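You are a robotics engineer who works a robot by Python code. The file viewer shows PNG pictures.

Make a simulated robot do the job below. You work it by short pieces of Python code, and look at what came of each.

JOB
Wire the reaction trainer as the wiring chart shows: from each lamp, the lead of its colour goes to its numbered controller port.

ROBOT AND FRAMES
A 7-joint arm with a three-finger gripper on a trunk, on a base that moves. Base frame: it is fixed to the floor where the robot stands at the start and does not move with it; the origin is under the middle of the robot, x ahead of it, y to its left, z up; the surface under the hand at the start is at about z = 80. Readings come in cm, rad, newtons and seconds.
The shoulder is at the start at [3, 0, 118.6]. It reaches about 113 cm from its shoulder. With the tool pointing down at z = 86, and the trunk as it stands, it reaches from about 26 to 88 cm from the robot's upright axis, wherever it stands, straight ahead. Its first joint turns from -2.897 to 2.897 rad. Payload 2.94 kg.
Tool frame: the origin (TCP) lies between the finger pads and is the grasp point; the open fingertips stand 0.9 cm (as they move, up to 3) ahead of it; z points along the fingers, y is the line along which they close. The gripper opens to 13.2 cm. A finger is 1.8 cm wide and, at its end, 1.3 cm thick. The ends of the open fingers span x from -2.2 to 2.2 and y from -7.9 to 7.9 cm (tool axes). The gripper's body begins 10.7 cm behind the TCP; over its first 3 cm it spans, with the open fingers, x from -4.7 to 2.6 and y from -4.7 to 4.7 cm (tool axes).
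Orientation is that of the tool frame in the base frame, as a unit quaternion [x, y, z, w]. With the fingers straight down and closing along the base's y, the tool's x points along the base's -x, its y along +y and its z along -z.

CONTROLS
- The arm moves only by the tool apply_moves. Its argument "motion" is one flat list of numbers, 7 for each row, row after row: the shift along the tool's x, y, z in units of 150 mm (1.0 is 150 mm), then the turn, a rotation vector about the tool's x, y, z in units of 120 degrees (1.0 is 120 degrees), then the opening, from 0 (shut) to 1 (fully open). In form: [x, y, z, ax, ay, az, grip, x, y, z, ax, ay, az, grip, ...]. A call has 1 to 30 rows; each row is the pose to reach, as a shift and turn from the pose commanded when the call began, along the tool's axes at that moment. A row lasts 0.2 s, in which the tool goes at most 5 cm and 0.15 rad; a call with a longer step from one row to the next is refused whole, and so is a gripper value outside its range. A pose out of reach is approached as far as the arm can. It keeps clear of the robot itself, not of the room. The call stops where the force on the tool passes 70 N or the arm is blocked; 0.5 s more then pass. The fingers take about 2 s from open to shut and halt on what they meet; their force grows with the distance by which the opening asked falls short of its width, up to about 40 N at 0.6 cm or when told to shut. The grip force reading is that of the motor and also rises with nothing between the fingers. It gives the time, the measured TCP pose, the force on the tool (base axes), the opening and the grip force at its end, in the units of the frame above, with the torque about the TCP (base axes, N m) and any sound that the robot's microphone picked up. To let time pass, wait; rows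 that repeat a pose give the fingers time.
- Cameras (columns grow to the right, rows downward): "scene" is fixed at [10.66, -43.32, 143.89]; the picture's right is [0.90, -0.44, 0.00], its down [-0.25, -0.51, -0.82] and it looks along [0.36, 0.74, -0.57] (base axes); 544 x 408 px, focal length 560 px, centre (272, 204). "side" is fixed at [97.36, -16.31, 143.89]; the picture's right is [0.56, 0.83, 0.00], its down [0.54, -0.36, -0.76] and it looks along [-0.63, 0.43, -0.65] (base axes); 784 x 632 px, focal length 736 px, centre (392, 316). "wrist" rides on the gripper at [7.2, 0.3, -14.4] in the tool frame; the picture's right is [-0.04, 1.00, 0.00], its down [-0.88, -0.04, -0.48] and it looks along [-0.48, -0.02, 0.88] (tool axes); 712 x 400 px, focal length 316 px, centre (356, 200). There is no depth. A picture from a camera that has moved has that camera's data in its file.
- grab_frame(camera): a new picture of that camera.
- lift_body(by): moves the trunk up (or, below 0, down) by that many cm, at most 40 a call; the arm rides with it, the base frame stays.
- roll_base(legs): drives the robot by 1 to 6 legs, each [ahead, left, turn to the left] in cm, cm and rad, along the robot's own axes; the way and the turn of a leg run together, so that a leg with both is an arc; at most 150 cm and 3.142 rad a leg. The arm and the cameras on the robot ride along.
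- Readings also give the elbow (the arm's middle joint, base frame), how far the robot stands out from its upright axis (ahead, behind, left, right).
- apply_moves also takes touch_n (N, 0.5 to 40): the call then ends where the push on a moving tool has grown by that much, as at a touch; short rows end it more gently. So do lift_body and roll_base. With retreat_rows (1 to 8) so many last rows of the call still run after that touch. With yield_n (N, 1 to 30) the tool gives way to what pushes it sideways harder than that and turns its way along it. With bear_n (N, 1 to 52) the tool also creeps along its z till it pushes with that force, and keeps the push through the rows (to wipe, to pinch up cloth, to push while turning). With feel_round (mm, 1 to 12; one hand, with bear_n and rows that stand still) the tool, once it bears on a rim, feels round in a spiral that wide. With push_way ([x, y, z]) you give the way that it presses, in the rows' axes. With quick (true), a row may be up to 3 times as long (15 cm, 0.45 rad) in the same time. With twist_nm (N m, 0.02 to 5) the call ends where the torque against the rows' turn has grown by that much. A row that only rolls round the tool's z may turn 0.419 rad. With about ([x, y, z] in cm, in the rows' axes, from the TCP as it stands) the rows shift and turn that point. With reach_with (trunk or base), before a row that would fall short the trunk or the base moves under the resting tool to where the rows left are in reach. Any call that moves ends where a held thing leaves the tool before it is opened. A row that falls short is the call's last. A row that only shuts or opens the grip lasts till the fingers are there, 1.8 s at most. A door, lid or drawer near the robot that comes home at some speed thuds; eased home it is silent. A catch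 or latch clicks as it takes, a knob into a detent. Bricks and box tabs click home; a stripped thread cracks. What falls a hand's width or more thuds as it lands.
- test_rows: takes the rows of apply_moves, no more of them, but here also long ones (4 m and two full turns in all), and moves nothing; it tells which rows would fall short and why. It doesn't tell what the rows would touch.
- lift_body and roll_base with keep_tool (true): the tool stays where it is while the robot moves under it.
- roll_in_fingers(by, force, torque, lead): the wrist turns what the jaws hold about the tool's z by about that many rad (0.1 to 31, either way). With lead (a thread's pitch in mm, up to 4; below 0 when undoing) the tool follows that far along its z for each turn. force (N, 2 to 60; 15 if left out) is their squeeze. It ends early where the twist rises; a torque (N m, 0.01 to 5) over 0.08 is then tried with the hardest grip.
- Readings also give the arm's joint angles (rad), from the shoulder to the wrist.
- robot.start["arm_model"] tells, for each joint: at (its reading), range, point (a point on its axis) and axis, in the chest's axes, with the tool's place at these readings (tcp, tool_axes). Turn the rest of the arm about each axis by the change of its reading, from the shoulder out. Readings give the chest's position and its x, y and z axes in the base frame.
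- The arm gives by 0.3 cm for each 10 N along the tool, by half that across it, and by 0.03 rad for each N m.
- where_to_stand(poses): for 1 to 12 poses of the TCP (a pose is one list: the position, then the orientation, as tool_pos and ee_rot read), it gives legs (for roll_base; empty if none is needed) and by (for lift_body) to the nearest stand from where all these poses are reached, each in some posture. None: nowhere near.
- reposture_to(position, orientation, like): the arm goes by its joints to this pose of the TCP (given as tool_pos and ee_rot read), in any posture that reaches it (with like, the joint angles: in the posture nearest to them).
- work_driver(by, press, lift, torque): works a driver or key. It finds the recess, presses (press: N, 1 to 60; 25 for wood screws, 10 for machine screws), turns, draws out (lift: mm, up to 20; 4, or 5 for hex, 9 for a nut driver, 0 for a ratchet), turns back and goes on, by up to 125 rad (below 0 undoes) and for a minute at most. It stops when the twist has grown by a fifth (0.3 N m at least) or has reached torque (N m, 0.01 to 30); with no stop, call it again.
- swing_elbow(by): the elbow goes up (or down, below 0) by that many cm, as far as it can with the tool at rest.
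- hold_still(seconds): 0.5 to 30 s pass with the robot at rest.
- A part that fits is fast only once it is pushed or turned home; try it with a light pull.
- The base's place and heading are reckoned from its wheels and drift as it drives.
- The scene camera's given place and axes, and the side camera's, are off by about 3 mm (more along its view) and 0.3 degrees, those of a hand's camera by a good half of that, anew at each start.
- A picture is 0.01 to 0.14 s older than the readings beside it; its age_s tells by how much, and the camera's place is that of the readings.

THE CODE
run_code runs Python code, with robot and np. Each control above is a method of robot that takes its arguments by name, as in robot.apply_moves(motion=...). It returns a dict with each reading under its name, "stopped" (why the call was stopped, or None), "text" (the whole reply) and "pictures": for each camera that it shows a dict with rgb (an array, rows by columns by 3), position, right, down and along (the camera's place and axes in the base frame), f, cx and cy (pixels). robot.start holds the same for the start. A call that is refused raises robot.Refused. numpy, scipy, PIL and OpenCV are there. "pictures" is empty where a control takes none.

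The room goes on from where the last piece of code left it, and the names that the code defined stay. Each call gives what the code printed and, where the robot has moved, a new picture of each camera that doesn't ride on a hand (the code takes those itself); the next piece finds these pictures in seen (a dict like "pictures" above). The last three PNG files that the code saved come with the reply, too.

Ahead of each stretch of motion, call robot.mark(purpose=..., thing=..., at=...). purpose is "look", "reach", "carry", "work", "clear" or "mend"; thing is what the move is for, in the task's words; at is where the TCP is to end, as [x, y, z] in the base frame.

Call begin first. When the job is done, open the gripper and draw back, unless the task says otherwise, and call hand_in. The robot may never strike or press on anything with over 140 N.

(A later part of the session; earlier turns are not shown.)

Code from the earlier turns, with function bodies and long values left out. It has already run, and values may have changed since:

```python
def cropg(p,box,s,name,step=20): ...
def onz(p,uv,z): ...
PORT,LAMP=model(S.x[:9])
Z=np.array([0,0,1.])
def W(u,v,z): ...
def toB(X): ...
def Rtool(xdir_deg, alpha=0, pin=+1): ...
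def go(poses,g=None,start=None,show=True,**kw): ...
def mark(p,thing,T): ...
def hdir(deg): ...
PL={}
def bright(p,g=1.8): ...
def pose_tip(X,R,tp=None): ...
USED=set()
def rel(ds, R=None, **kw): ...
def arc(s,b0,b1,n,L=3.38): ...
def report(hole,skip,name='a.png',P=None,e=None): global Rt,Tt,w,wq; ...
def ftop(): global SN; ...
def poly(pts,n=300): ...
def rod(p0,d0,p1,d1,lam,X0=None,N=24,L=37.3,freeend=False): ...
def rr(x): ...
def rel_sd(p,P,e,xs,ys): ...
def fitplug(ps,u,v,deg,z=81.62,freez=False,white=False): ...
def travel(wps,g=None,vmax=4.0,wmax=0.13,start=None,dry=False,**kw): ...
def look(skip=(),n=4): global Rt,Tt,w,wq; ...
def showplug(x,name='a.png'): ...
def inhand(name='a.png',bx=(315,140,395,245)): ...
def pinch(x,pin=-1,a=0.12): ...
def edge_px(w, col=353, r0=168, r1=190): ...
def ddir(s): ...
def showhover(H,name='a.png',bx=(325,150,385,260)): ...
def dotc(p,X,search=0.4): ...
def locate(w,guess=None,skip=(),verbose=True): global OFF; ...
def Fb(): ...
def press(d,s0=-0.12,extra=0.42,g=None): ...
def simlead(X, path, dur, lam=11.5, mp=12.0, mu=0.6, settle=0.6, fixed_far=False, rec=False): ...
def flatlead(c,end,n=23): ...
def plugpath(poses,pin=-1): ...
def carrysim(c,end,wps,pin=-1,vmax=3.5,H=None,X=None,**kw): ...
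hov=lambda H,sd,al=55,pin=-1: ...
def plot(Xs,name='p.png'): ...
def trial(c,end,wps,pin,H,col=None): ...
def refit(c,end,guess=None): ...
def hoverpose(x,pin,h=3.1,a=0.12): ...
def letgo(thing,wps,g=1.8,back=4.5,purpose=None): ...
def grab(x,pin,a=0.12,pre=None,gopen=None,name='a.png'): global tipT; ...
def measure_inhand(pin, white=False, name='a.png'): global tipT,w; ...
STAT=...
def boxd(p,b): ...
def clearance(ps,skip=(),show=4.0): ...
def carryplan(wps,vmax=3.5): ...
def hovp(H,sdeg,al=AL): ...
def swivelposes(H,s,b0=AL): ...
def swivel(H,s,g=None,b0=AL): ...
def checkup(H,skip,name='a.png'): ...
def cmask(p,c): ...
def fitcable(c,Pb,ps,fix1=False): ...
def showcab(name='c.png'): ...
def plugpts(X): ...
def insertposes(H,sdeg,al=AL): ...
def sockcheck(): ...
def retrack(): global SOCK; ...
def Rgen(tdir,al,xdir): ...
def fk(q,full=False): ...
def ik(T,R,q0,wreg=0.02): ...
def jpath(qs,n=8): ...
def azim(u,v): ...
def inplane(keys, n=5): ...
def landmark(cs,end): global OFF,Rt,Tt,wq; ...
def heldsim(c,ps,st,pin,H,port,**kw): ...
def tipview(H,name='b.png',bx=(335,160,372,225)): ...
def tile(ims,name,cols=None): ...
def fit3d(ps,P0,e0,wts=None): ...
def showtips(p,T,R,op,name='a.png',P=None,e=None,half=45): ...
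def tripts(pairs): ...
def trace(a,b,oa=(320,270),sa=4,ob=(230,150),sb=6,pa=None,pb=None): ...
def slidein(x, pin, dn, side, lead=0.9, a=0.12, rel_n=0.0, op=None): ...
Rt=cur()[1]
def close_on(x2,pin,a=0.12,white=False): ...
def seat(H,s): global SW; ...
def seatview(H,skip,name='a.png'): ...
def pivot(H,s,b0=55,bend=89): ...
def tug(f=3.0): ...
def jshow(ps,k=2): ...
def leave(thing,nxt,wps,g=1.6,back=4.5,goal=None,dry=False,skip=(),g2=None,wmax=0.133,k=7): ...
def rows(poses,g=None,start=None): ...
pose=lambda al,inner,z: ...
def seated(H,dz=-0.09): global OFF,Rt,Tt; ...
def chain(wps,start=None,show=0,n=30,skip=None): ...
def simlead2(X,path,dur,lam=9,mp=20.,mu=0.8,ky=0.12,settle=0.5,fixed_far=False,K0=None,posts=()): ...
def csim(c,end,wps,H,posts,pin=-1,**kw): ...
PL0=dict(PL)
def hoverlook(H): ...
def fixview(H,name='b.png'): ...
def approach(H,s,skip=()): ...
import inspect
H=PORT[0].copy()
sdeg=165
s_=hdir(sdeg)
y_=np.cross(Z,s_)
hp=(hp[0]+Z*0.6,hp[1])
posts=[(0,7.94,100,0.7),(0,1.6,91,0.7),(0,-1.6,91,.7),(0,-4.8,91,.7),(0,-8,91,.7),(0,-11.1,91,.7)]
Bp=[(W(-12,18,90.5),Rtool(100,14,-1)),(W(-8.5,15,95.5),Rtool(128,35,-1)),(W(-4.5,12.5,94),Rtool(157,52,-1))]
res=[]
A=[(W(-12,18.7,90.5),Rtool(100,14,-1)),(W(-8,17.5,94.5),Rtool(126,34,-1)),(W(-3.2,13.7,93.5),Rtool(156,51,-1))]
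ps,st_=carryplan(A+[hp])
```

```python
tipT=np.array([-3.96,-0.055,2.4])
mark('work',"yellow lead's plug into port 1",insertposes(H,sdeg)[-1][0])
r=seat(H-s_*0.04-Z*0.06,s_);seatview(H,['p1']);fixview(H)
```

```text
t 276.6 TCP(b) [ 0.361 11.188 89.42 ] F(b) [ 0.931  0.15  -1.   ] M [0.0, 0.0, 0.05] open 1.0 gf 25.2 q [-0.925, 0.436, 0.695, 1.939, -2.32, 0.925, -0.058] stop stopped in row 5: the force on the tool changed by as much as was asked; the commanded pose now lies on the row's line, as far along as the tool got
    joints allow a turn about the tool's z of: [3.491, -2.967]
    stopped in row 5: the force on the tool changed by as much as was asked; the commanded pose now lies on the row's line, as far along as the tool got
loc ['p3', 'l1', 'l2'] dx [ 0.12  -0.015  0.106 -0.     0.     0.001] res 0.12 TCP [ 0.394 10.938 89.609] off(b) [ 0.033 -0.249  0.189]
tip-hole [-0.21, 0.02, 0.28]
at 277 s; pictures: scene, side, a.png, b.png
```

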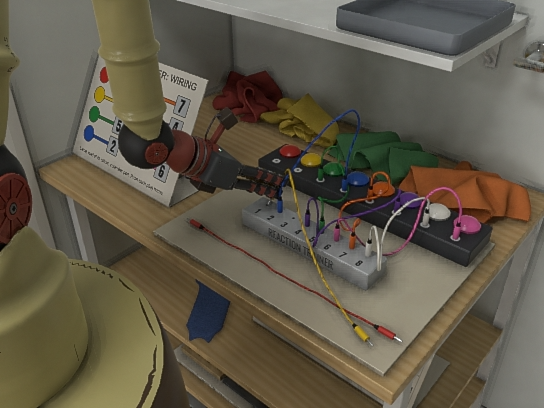

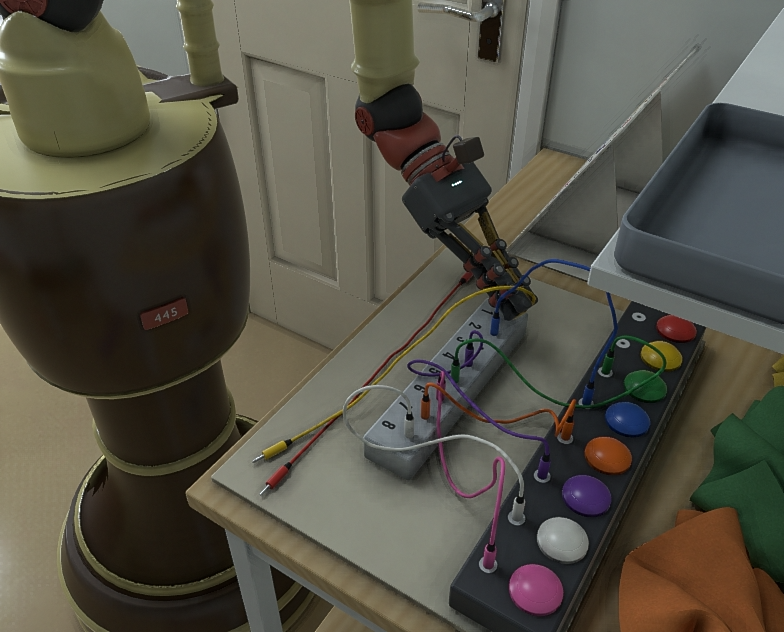

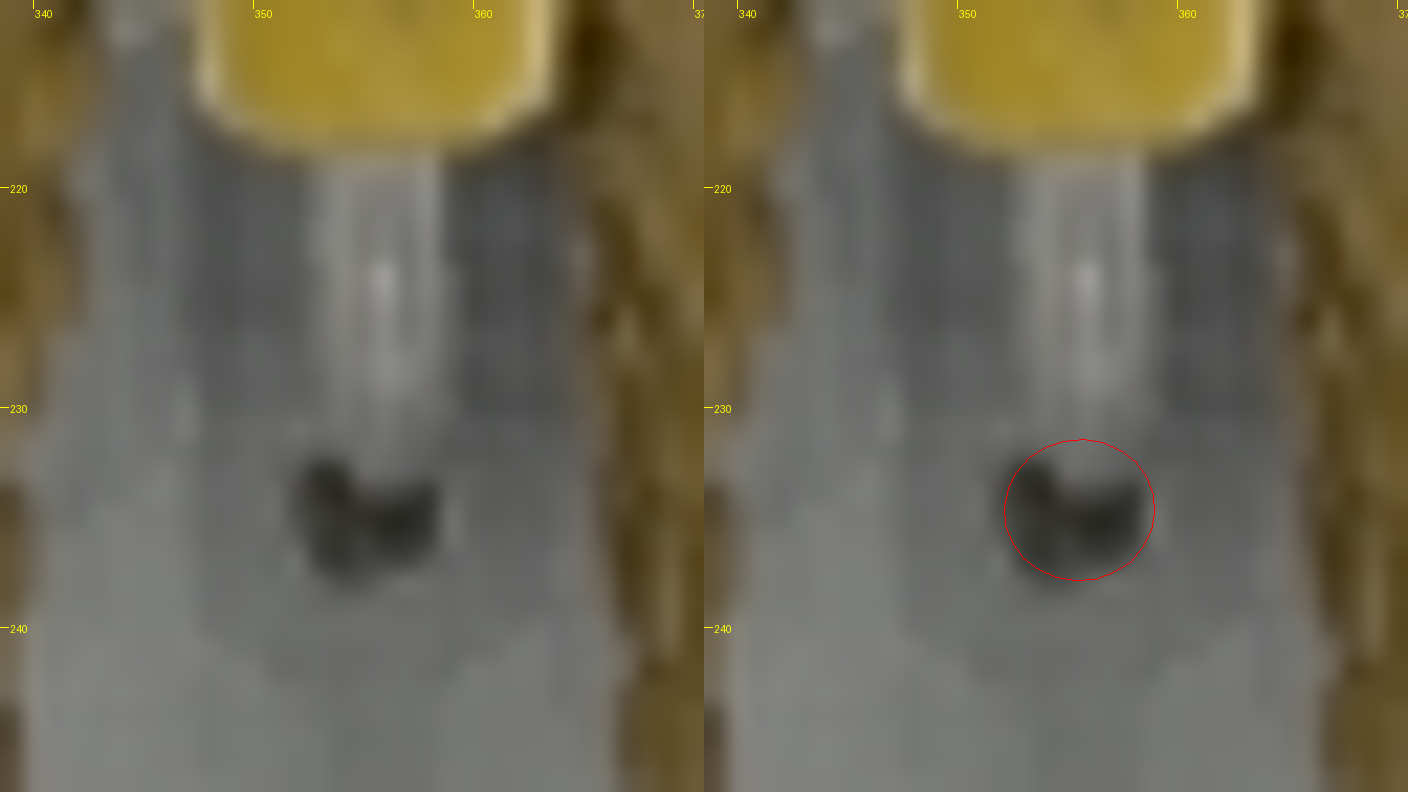

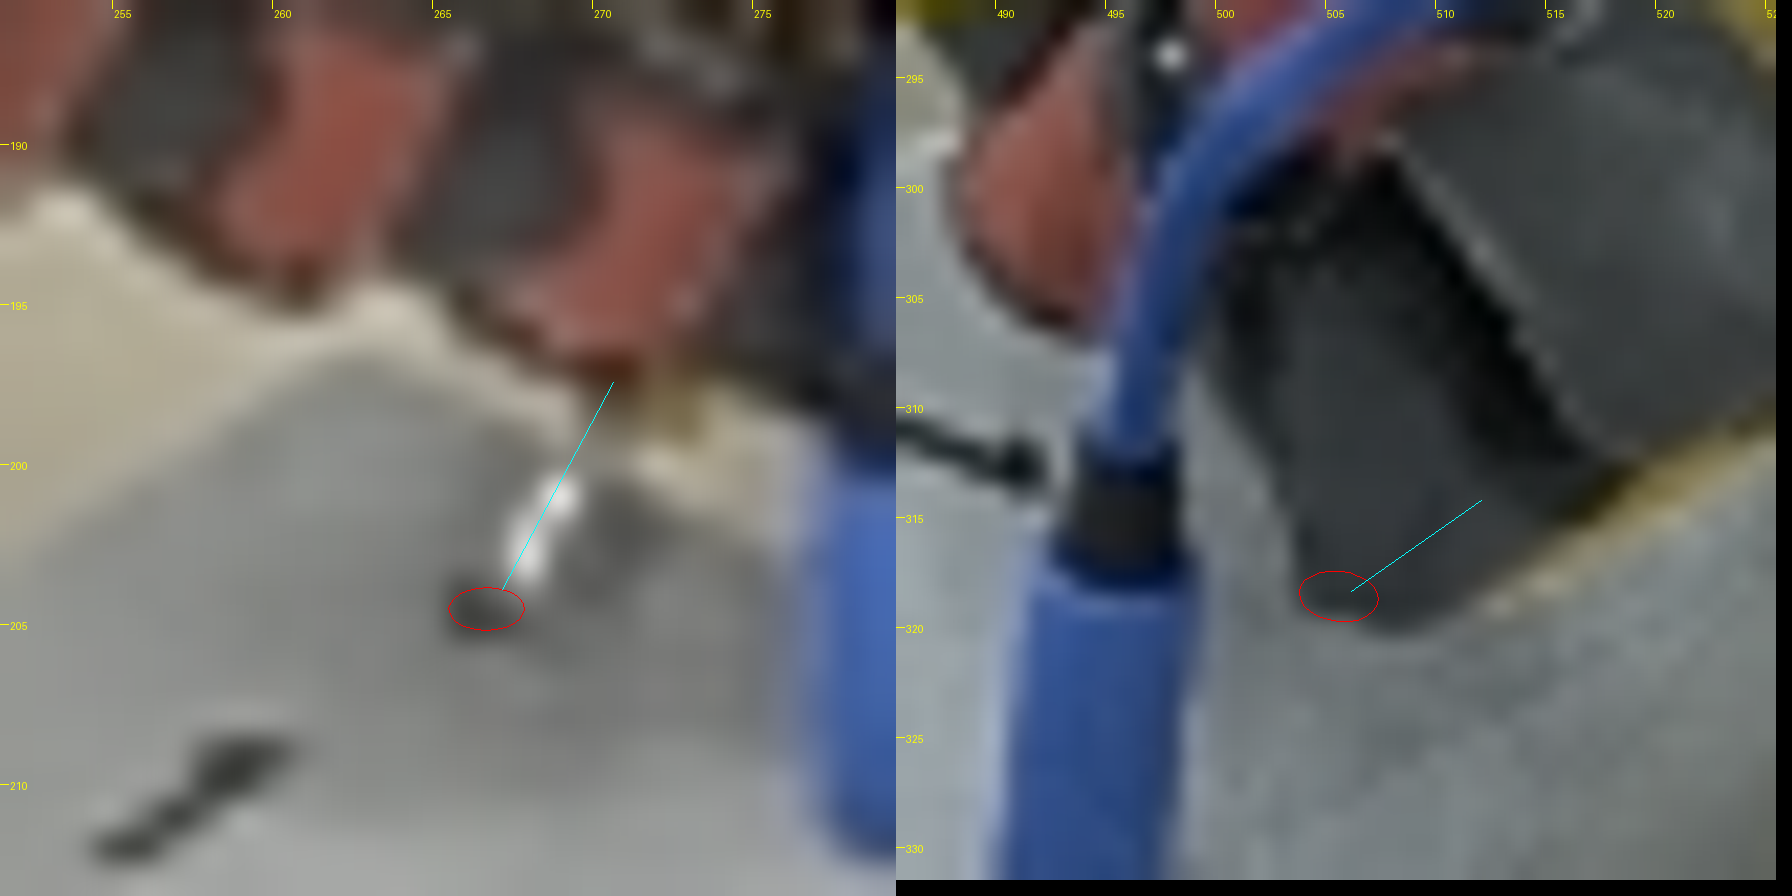

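```python
yy=-Rt[:,1]*0.03
r=rel([s_*0.12-Z*0.04+yy,s_*0.19-Z*0.18+yy,s_*0.21-Z*0.36+yy,s_*0.22-Z*0.52+yy],touch_n=8);seatview(H,['p1']);fixview(H)
```

```text
t 278.3 TCP(b) [ 0.329 11.266 89.17 ] F(b) [-1.13   0.151  0.6  ] M [0.0, 0.01, 0.03] open 1.0 gf 24.5 q [-0.929, 0.436, 0.696, 1.937, -2.316, 0.918, -0.056] stop stopped in row 4: the force on the tool changed by as much as was asked; the commanded pose now lies on the row's line, as far along as the tool got
    joints allow a turn about the tool's z of: [3.491, -2.967]
    stopped in row 4: the force on the tool changed by as much as was asked; the commanded pose now lies on the row's line, as far along as the tool got
loc ['p3', 'l1', 'l2'] dx [-0.15   0.028  0.09  -0.     0.001  0.003] res 0.13 TCP [ 0.235 11.101 89.448] off(b) [-0.094 -0.165  0.278]
tip-hole [0.03, -0.11, 0.12]
at 278 s; pictures: scene, side, a.png, b.png
```

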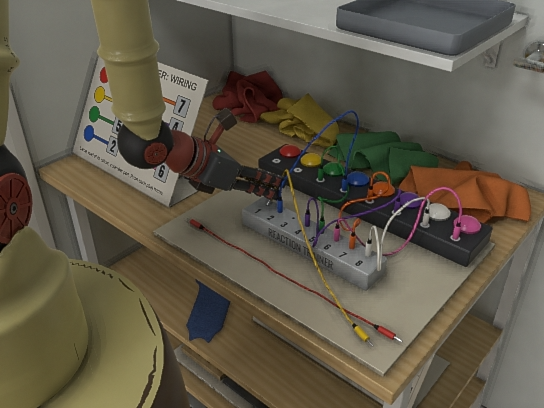

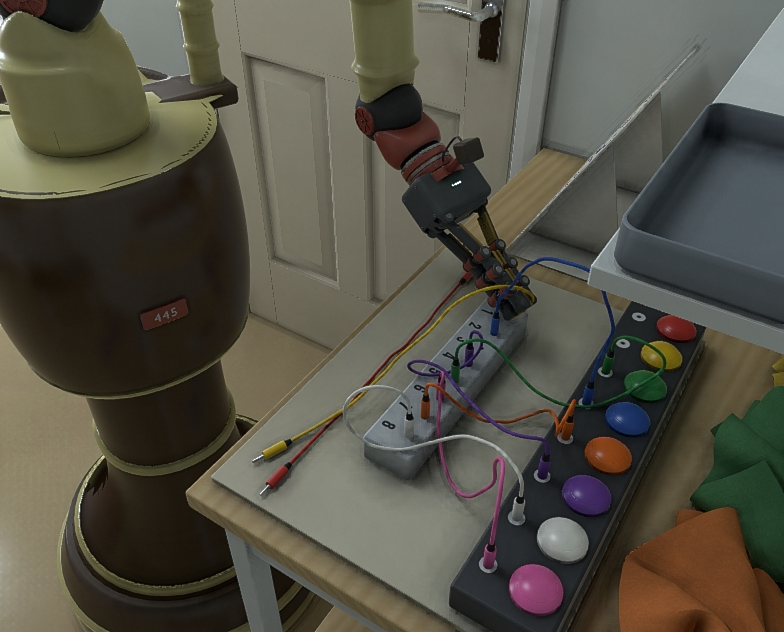

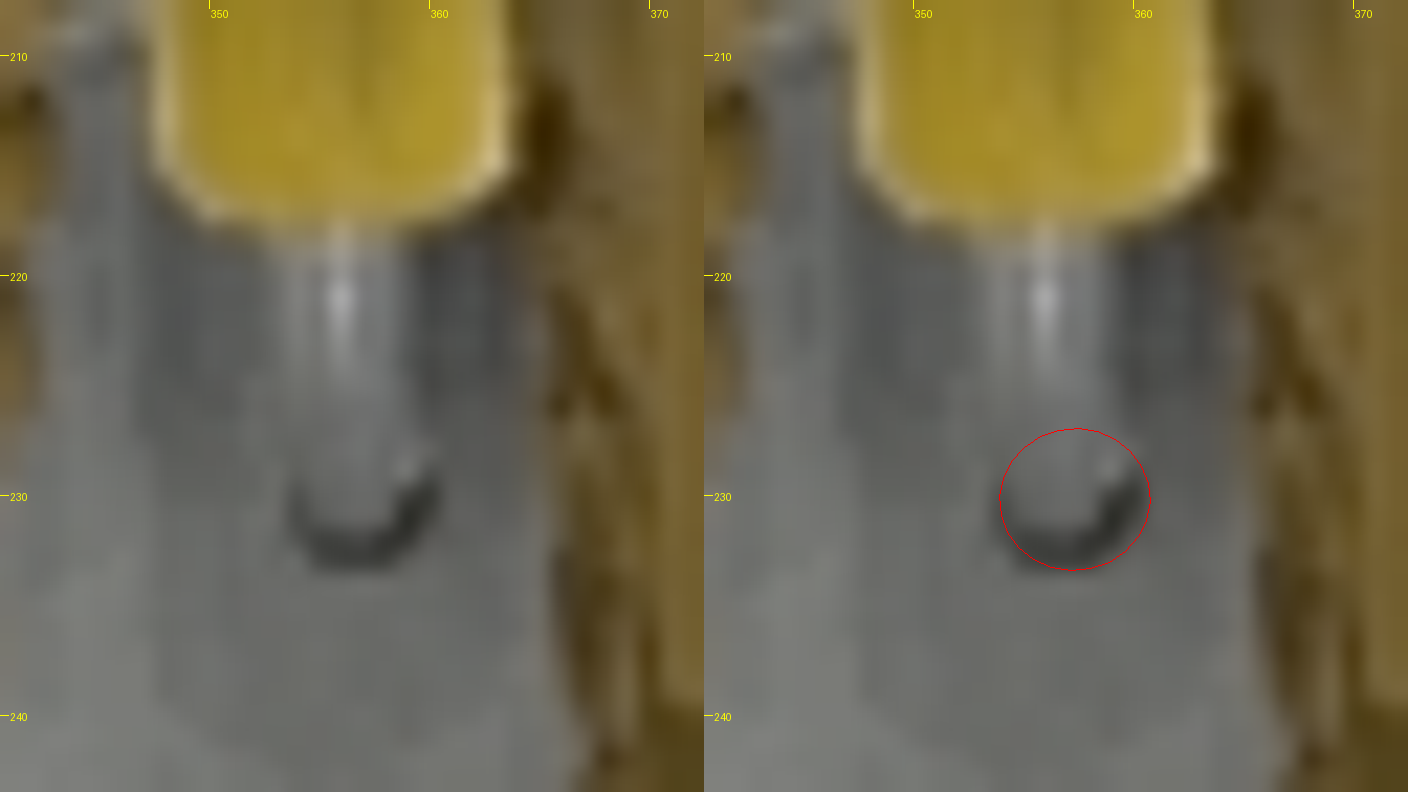

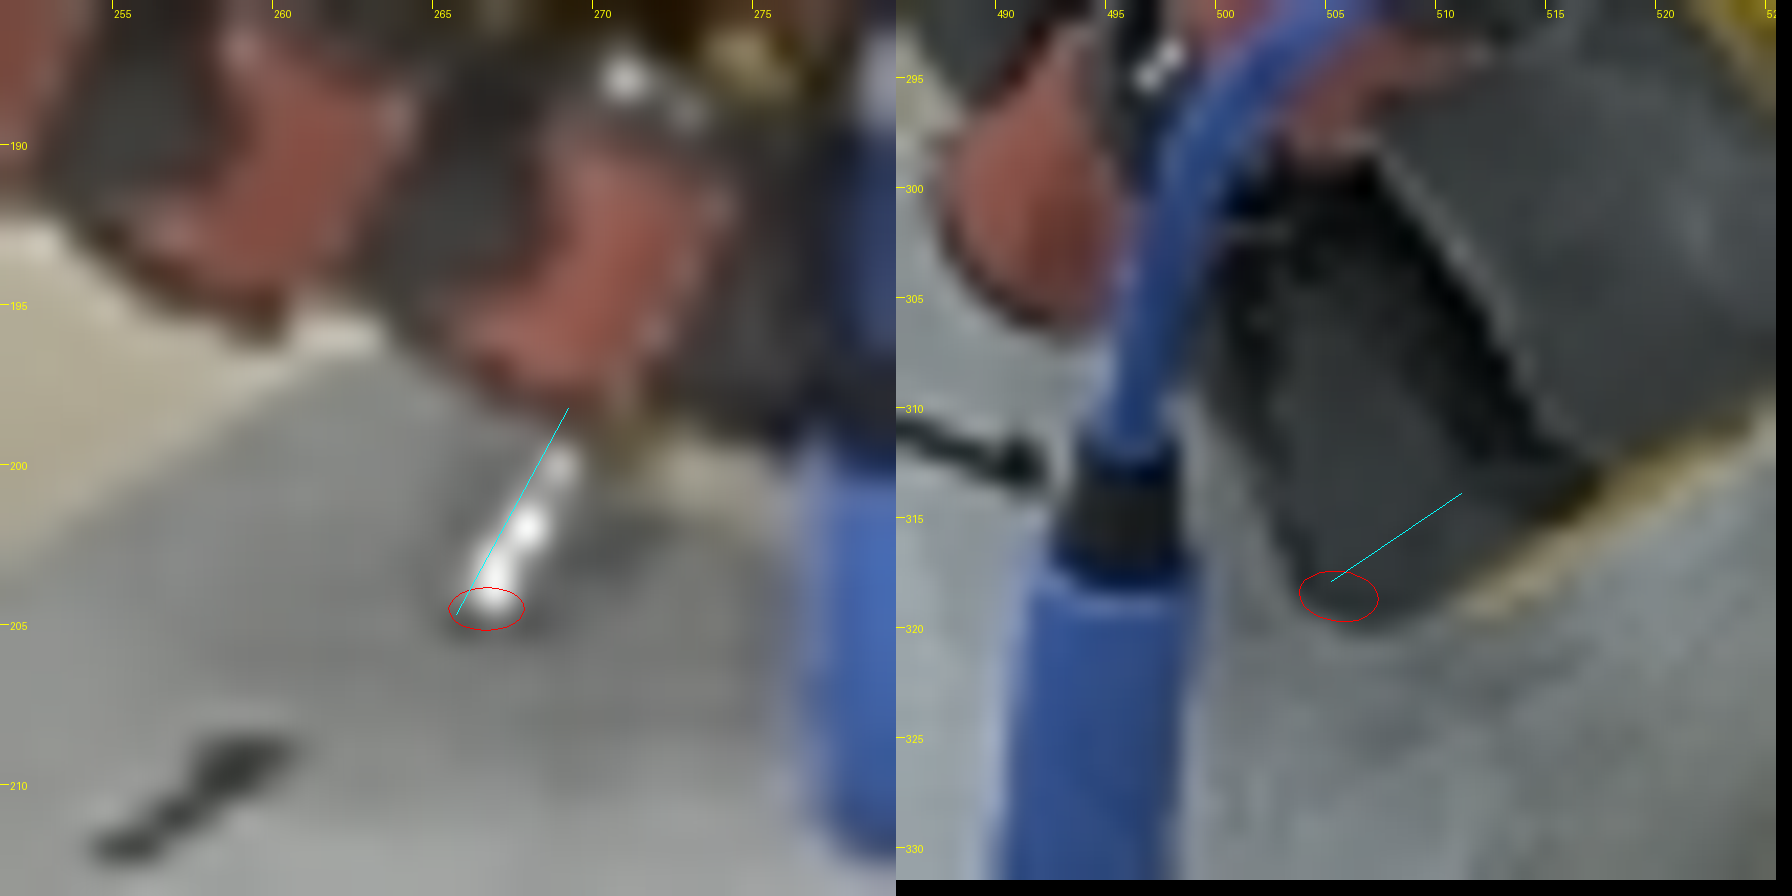

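```python
seated(H-y_*0.03,dz=0.02);r=pivot(H,s_);d=checkup(H,['p1']);fixview(H)
```

```text
off [-0.09  -0.249  0.179]
t 280.3 TCP(b) [-1.442 11.699 89.15 ] F(b) [ 2.594 -1.312  3.1  ] M [-0.01, -0.12, 0.02] open 0.97 gf 25.5 q [-0.963, 0.424, 0.712, 1.958, -2.297, 0.942, -0.033] stop None
    joints allow a turn about the tool's z of: [3.316, -2.967]
loc ['p3', 'l1', 'l2'] dx [0.066 0.104 0.089 0.    0.    0.002] res 0.12 TCP [-1.431 11.519 89.418] off(b) [ 0.011 -0.179  0.268]
pivot-hole s,y,z -0.24 -0.06 2.94 home z 2.08
at 281 s; pictures: scene, side, a.png, b.png
```

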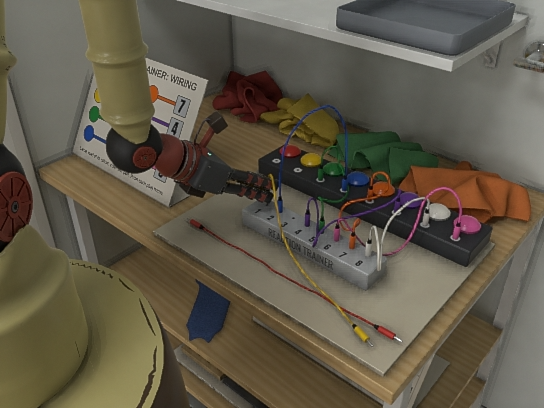

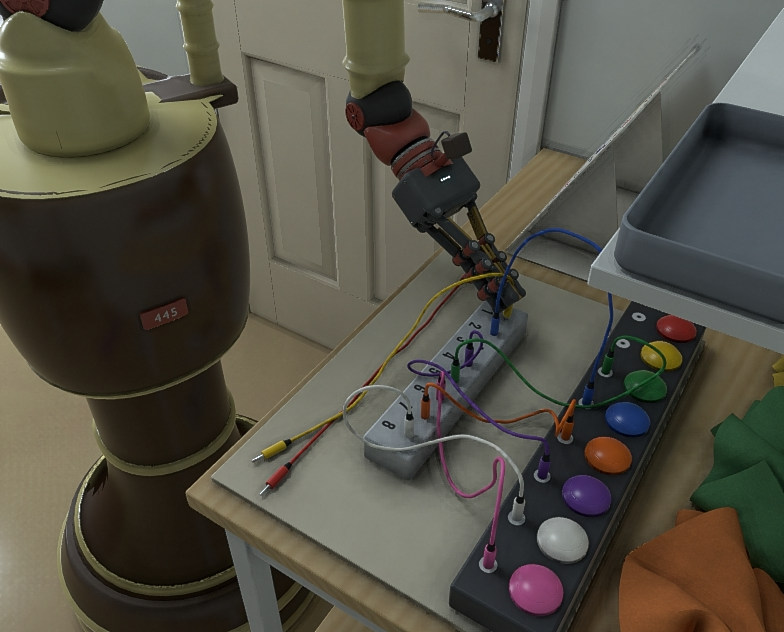

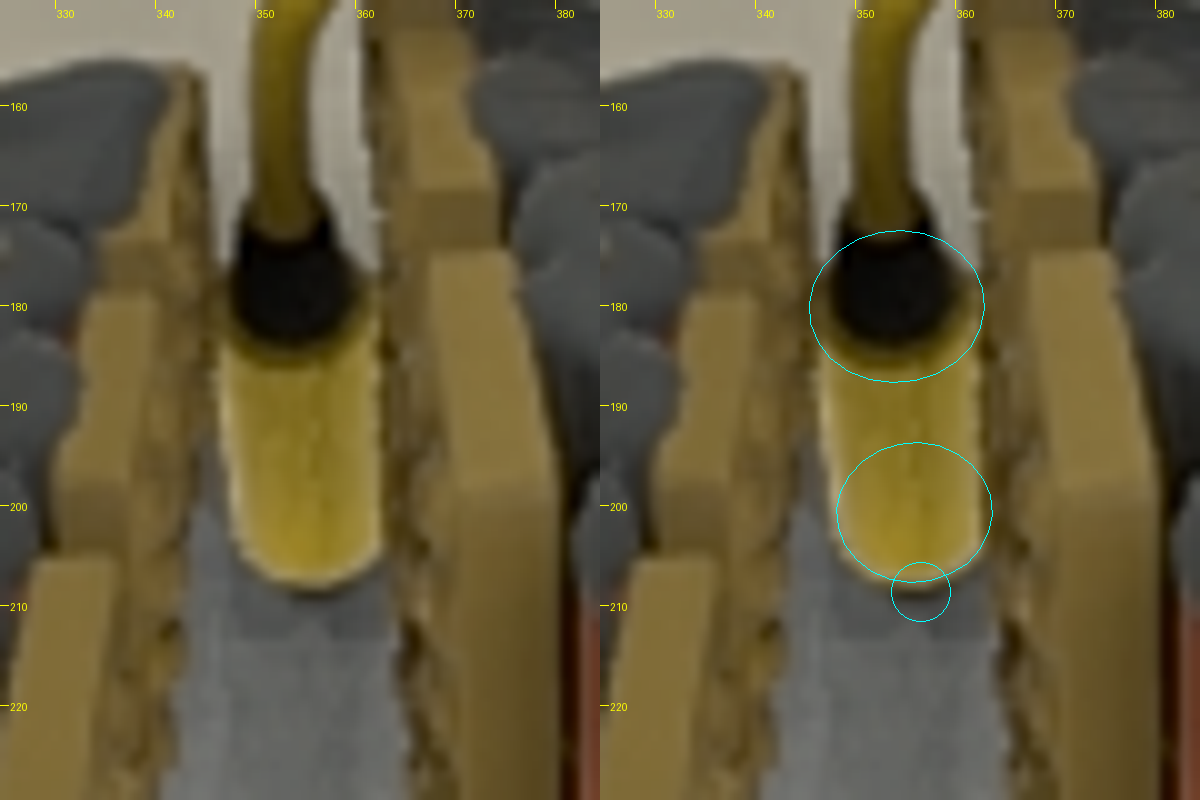

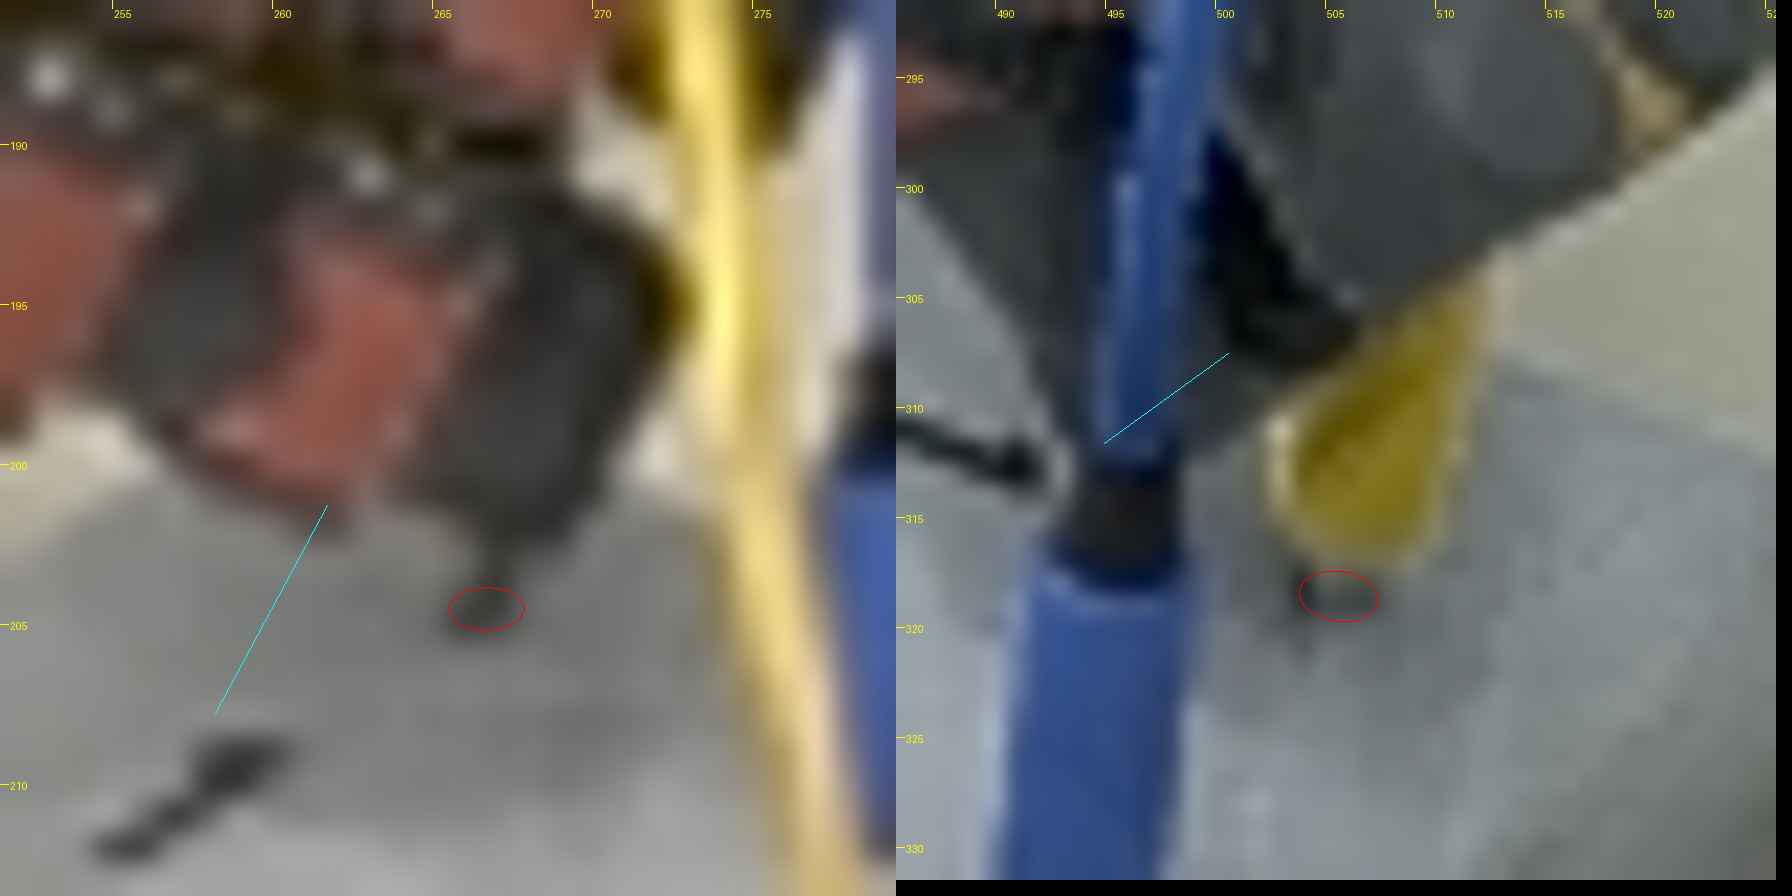

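```python
d=d-y_*(d@y_)*0.5
ok=press(d,s0=-0.15,extra=0.45);print(ok)
if ok: tug(3.5)
d=checkup(H,['p1']);fixview(H)
```

```text
lat 0.061389886849465405 0.03465288698737991 dz 1.153271009855615
t 282.5 TCP(b) [-1.608 11.845 88.47 ] F(b) [ 0.252 -0.432 13.3  ] M [0.0, -0.17, 0.01] open 0.97 gf 24.7 q [-0.963, 0.442, 0.724, 1.944, -2.306, 0.955, -0.014] stop None
    mean force: [-0.53, 1.03, 13.08]
    joints allow a turn about the tool's z of: [3.316, -2.967]
    heard: snap
True
t 283.8 TCP(b) [-1.647 11.829 88.49 ] F(b) [ 2.606  1.288 -3.5  ] M [0.11, -0.05, 0.05] open 0.97 gf 25.3 q [-0.962, 0.431, 0.724, 1.953, -2.309, 0.944, -0.016] stop None
    mean force: [1.73, 2.53, -3.84]
    joints allow a turn about the tool's z of: [3.316, -2.967]
pull -3.84
loc ['p3', 'l1', 'l2'] dx [ 0.071 -0.089 -0.009 -0.002  0.001  0.003] res 0.16 TCP [-1.605 11.539 88.749] off(b) [ 0.042 -0.289  0.259]
pivot-hole s,y,z -0.05 -0.04 2.25 home z 2.08
at 284 s; pictures: scene, side, a.png, b.png
```

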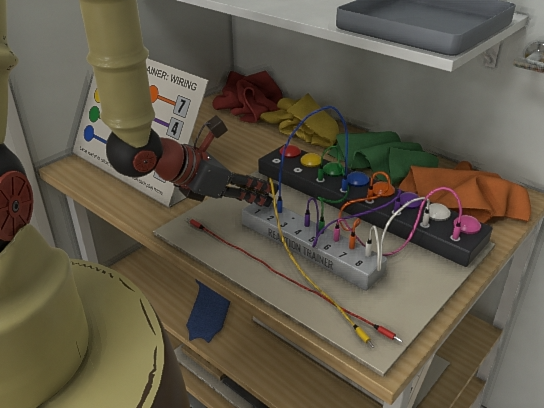

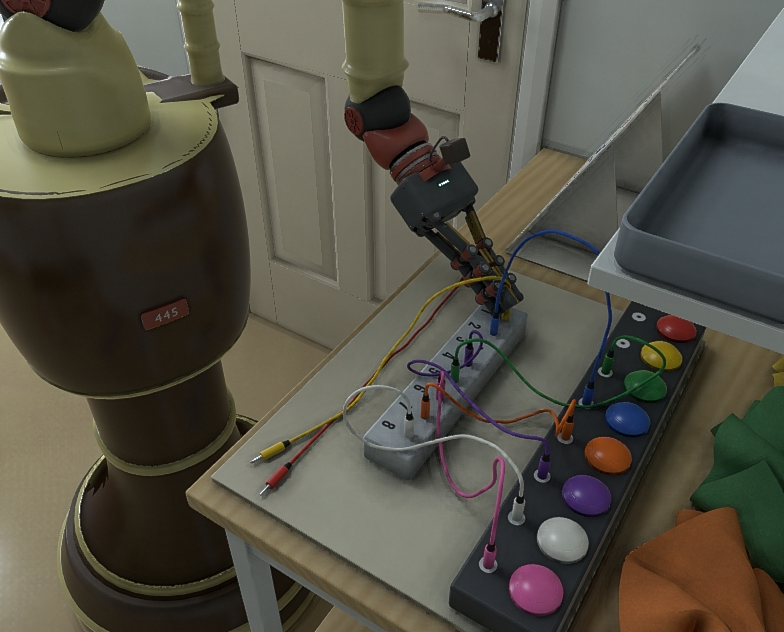

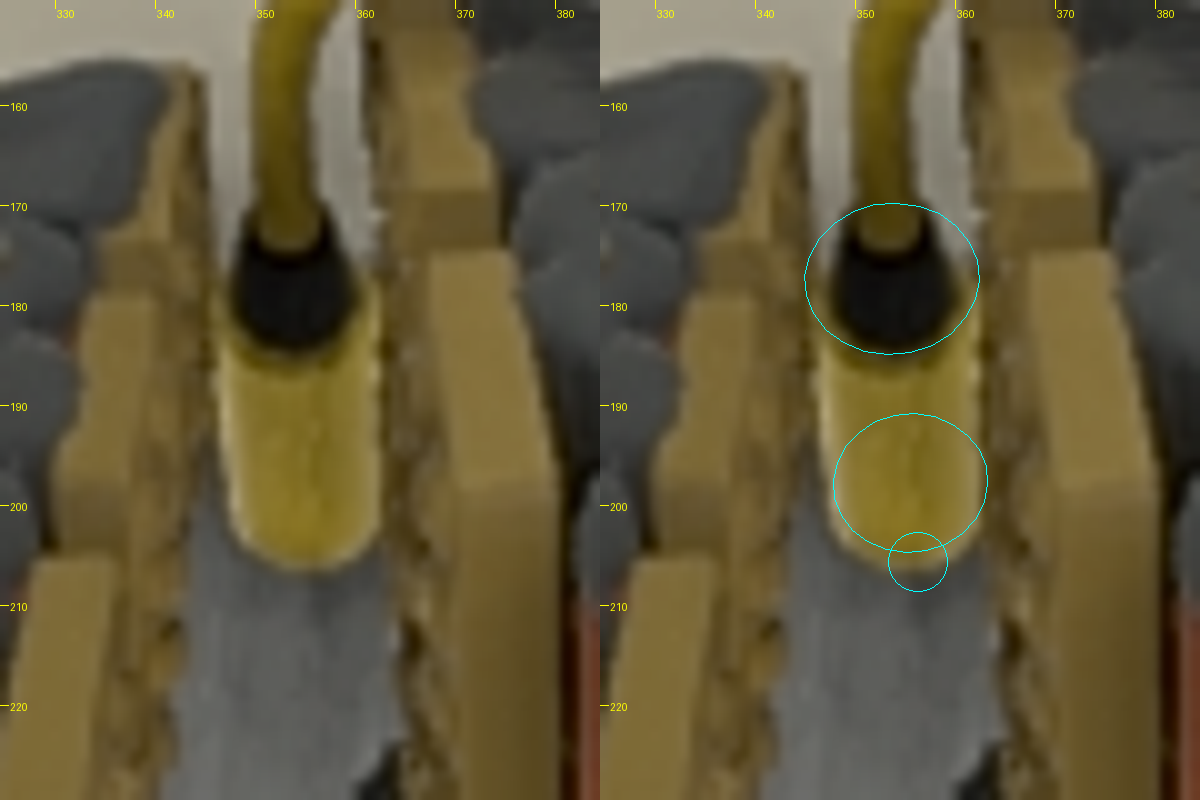

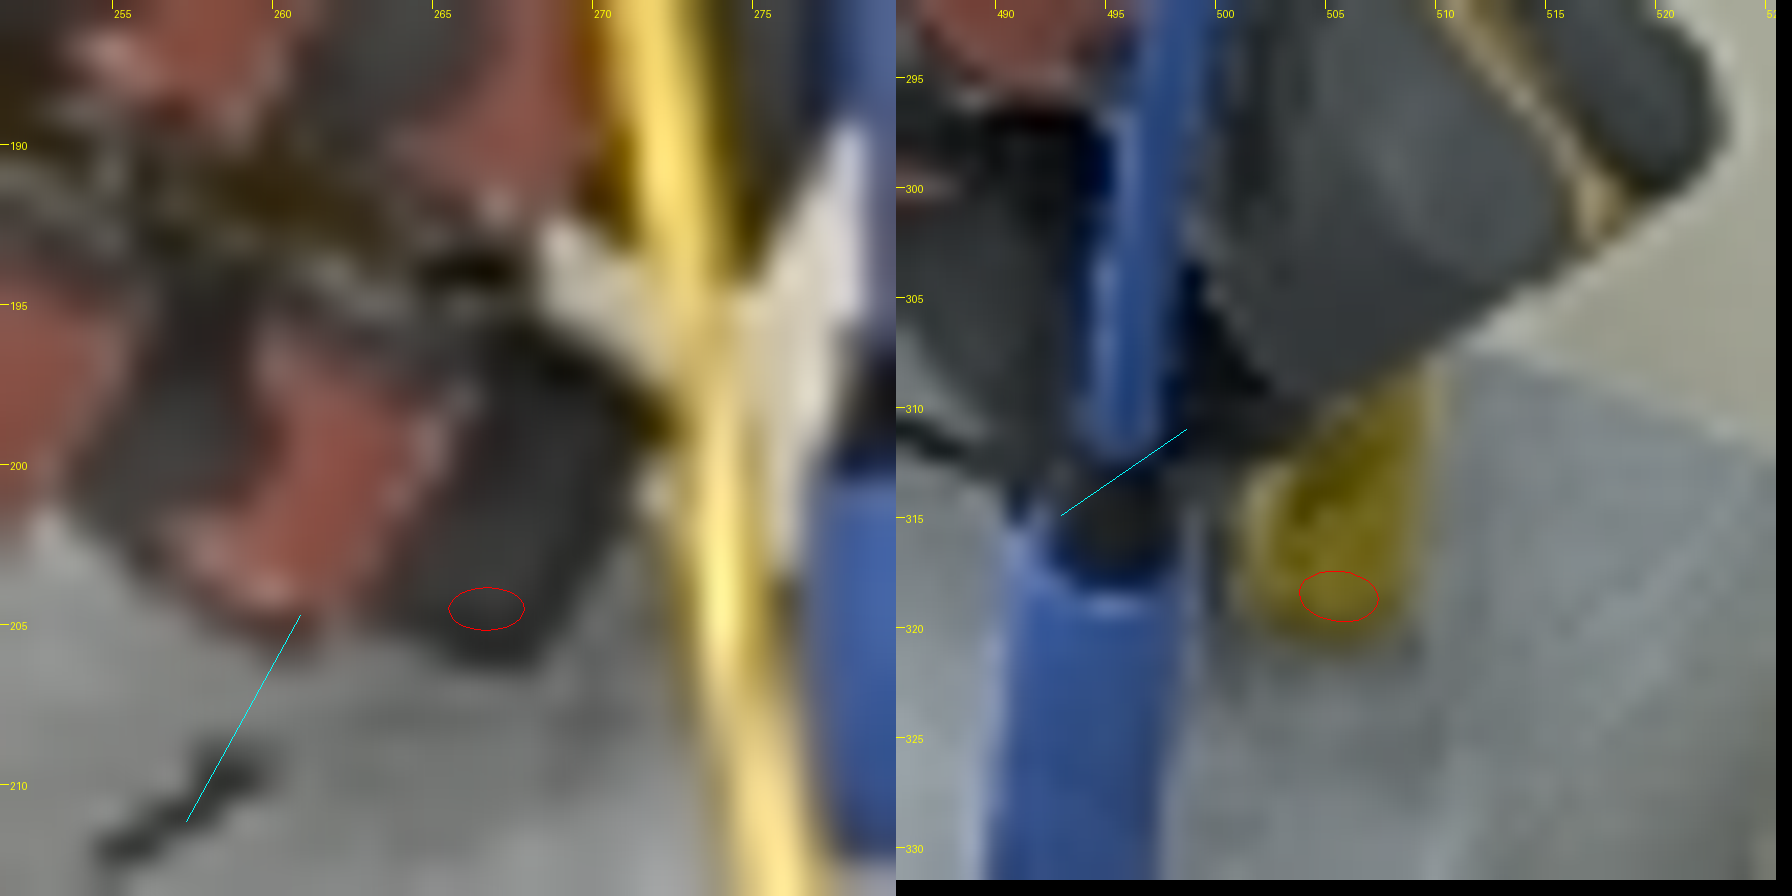

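```python
USED.add('p1');STAT['p1']=plugpts(H);ftop();retrack()
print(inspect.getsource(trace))
g0=toB(onz(SN['side'],(287,444),81.62));g1=toB(onz(SN['side'],(262,456),81.62));print(g0,g1)
x=refit('yellow','R',[g0[0],g0[1],np.degrees(np.arctan2(*(g1-g0)[[1,0]]))]);refit('red','R')
tile([cropg(bright(SN['scene'],1.2),(230,90,430,360),4,None,20),cropg(bright(SN['side'],1.3),(230,210,650,520),2.7,None,20)],'a.png')
```

```text
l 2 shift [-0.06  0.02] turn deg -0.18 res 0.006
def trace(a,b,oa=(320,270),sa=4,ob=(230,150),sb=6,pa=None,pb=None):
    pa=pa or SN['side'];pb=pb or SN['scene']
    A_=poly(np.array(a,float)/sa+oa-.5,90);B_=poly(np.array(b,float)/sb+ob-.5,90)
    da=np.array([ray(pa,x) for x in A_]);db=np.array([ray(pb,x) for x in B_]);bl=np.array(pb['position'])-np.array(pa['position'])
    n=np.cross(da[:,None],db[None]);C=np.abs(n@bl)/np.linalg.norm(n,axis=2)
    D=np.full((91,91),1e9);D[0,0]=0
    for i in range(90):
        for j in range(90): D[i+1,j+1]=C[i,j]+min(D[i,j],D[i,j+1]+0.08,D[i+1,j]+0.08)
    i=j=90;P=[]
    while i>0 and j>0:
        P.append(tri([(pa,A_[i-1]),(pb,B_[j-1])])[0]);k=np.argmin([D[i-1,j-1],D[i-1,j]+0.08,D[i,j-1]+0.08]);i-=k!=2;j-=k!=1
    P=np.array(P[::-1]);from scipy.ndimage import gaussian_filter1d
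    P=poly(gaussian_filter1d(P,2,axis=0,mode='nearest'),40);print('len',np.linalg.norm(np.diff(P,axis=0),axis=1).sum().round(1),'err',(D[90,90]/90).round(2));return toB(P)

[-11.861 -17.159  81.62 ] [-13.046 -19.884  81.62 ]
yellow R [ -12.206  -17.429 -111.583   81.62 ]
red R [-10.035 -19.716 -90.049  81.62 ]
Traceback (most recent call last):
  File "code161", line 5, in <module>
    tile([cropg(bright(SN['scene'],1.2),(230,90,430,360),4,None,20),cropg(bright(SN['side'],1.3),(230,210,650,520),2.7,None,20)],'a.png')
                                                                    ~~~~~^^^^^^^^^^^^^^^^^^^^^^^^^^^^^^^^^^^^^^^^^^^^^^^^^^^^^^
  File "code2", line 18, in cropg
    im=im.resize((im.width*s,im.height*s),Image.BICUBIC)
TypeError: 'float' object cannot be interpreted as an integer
at 284 s; pictures: none, as the robot has not moved
```

```python
cropg(bright(SN['scene'],1.2),(230,90,430,360),6,None,10).save('a.png');cropg(bright(SN['side'],1.3),(230,210,650,520),4,None,20).save('b.png')
```

```text
at 284 s; pictures: a.png, b.png
```

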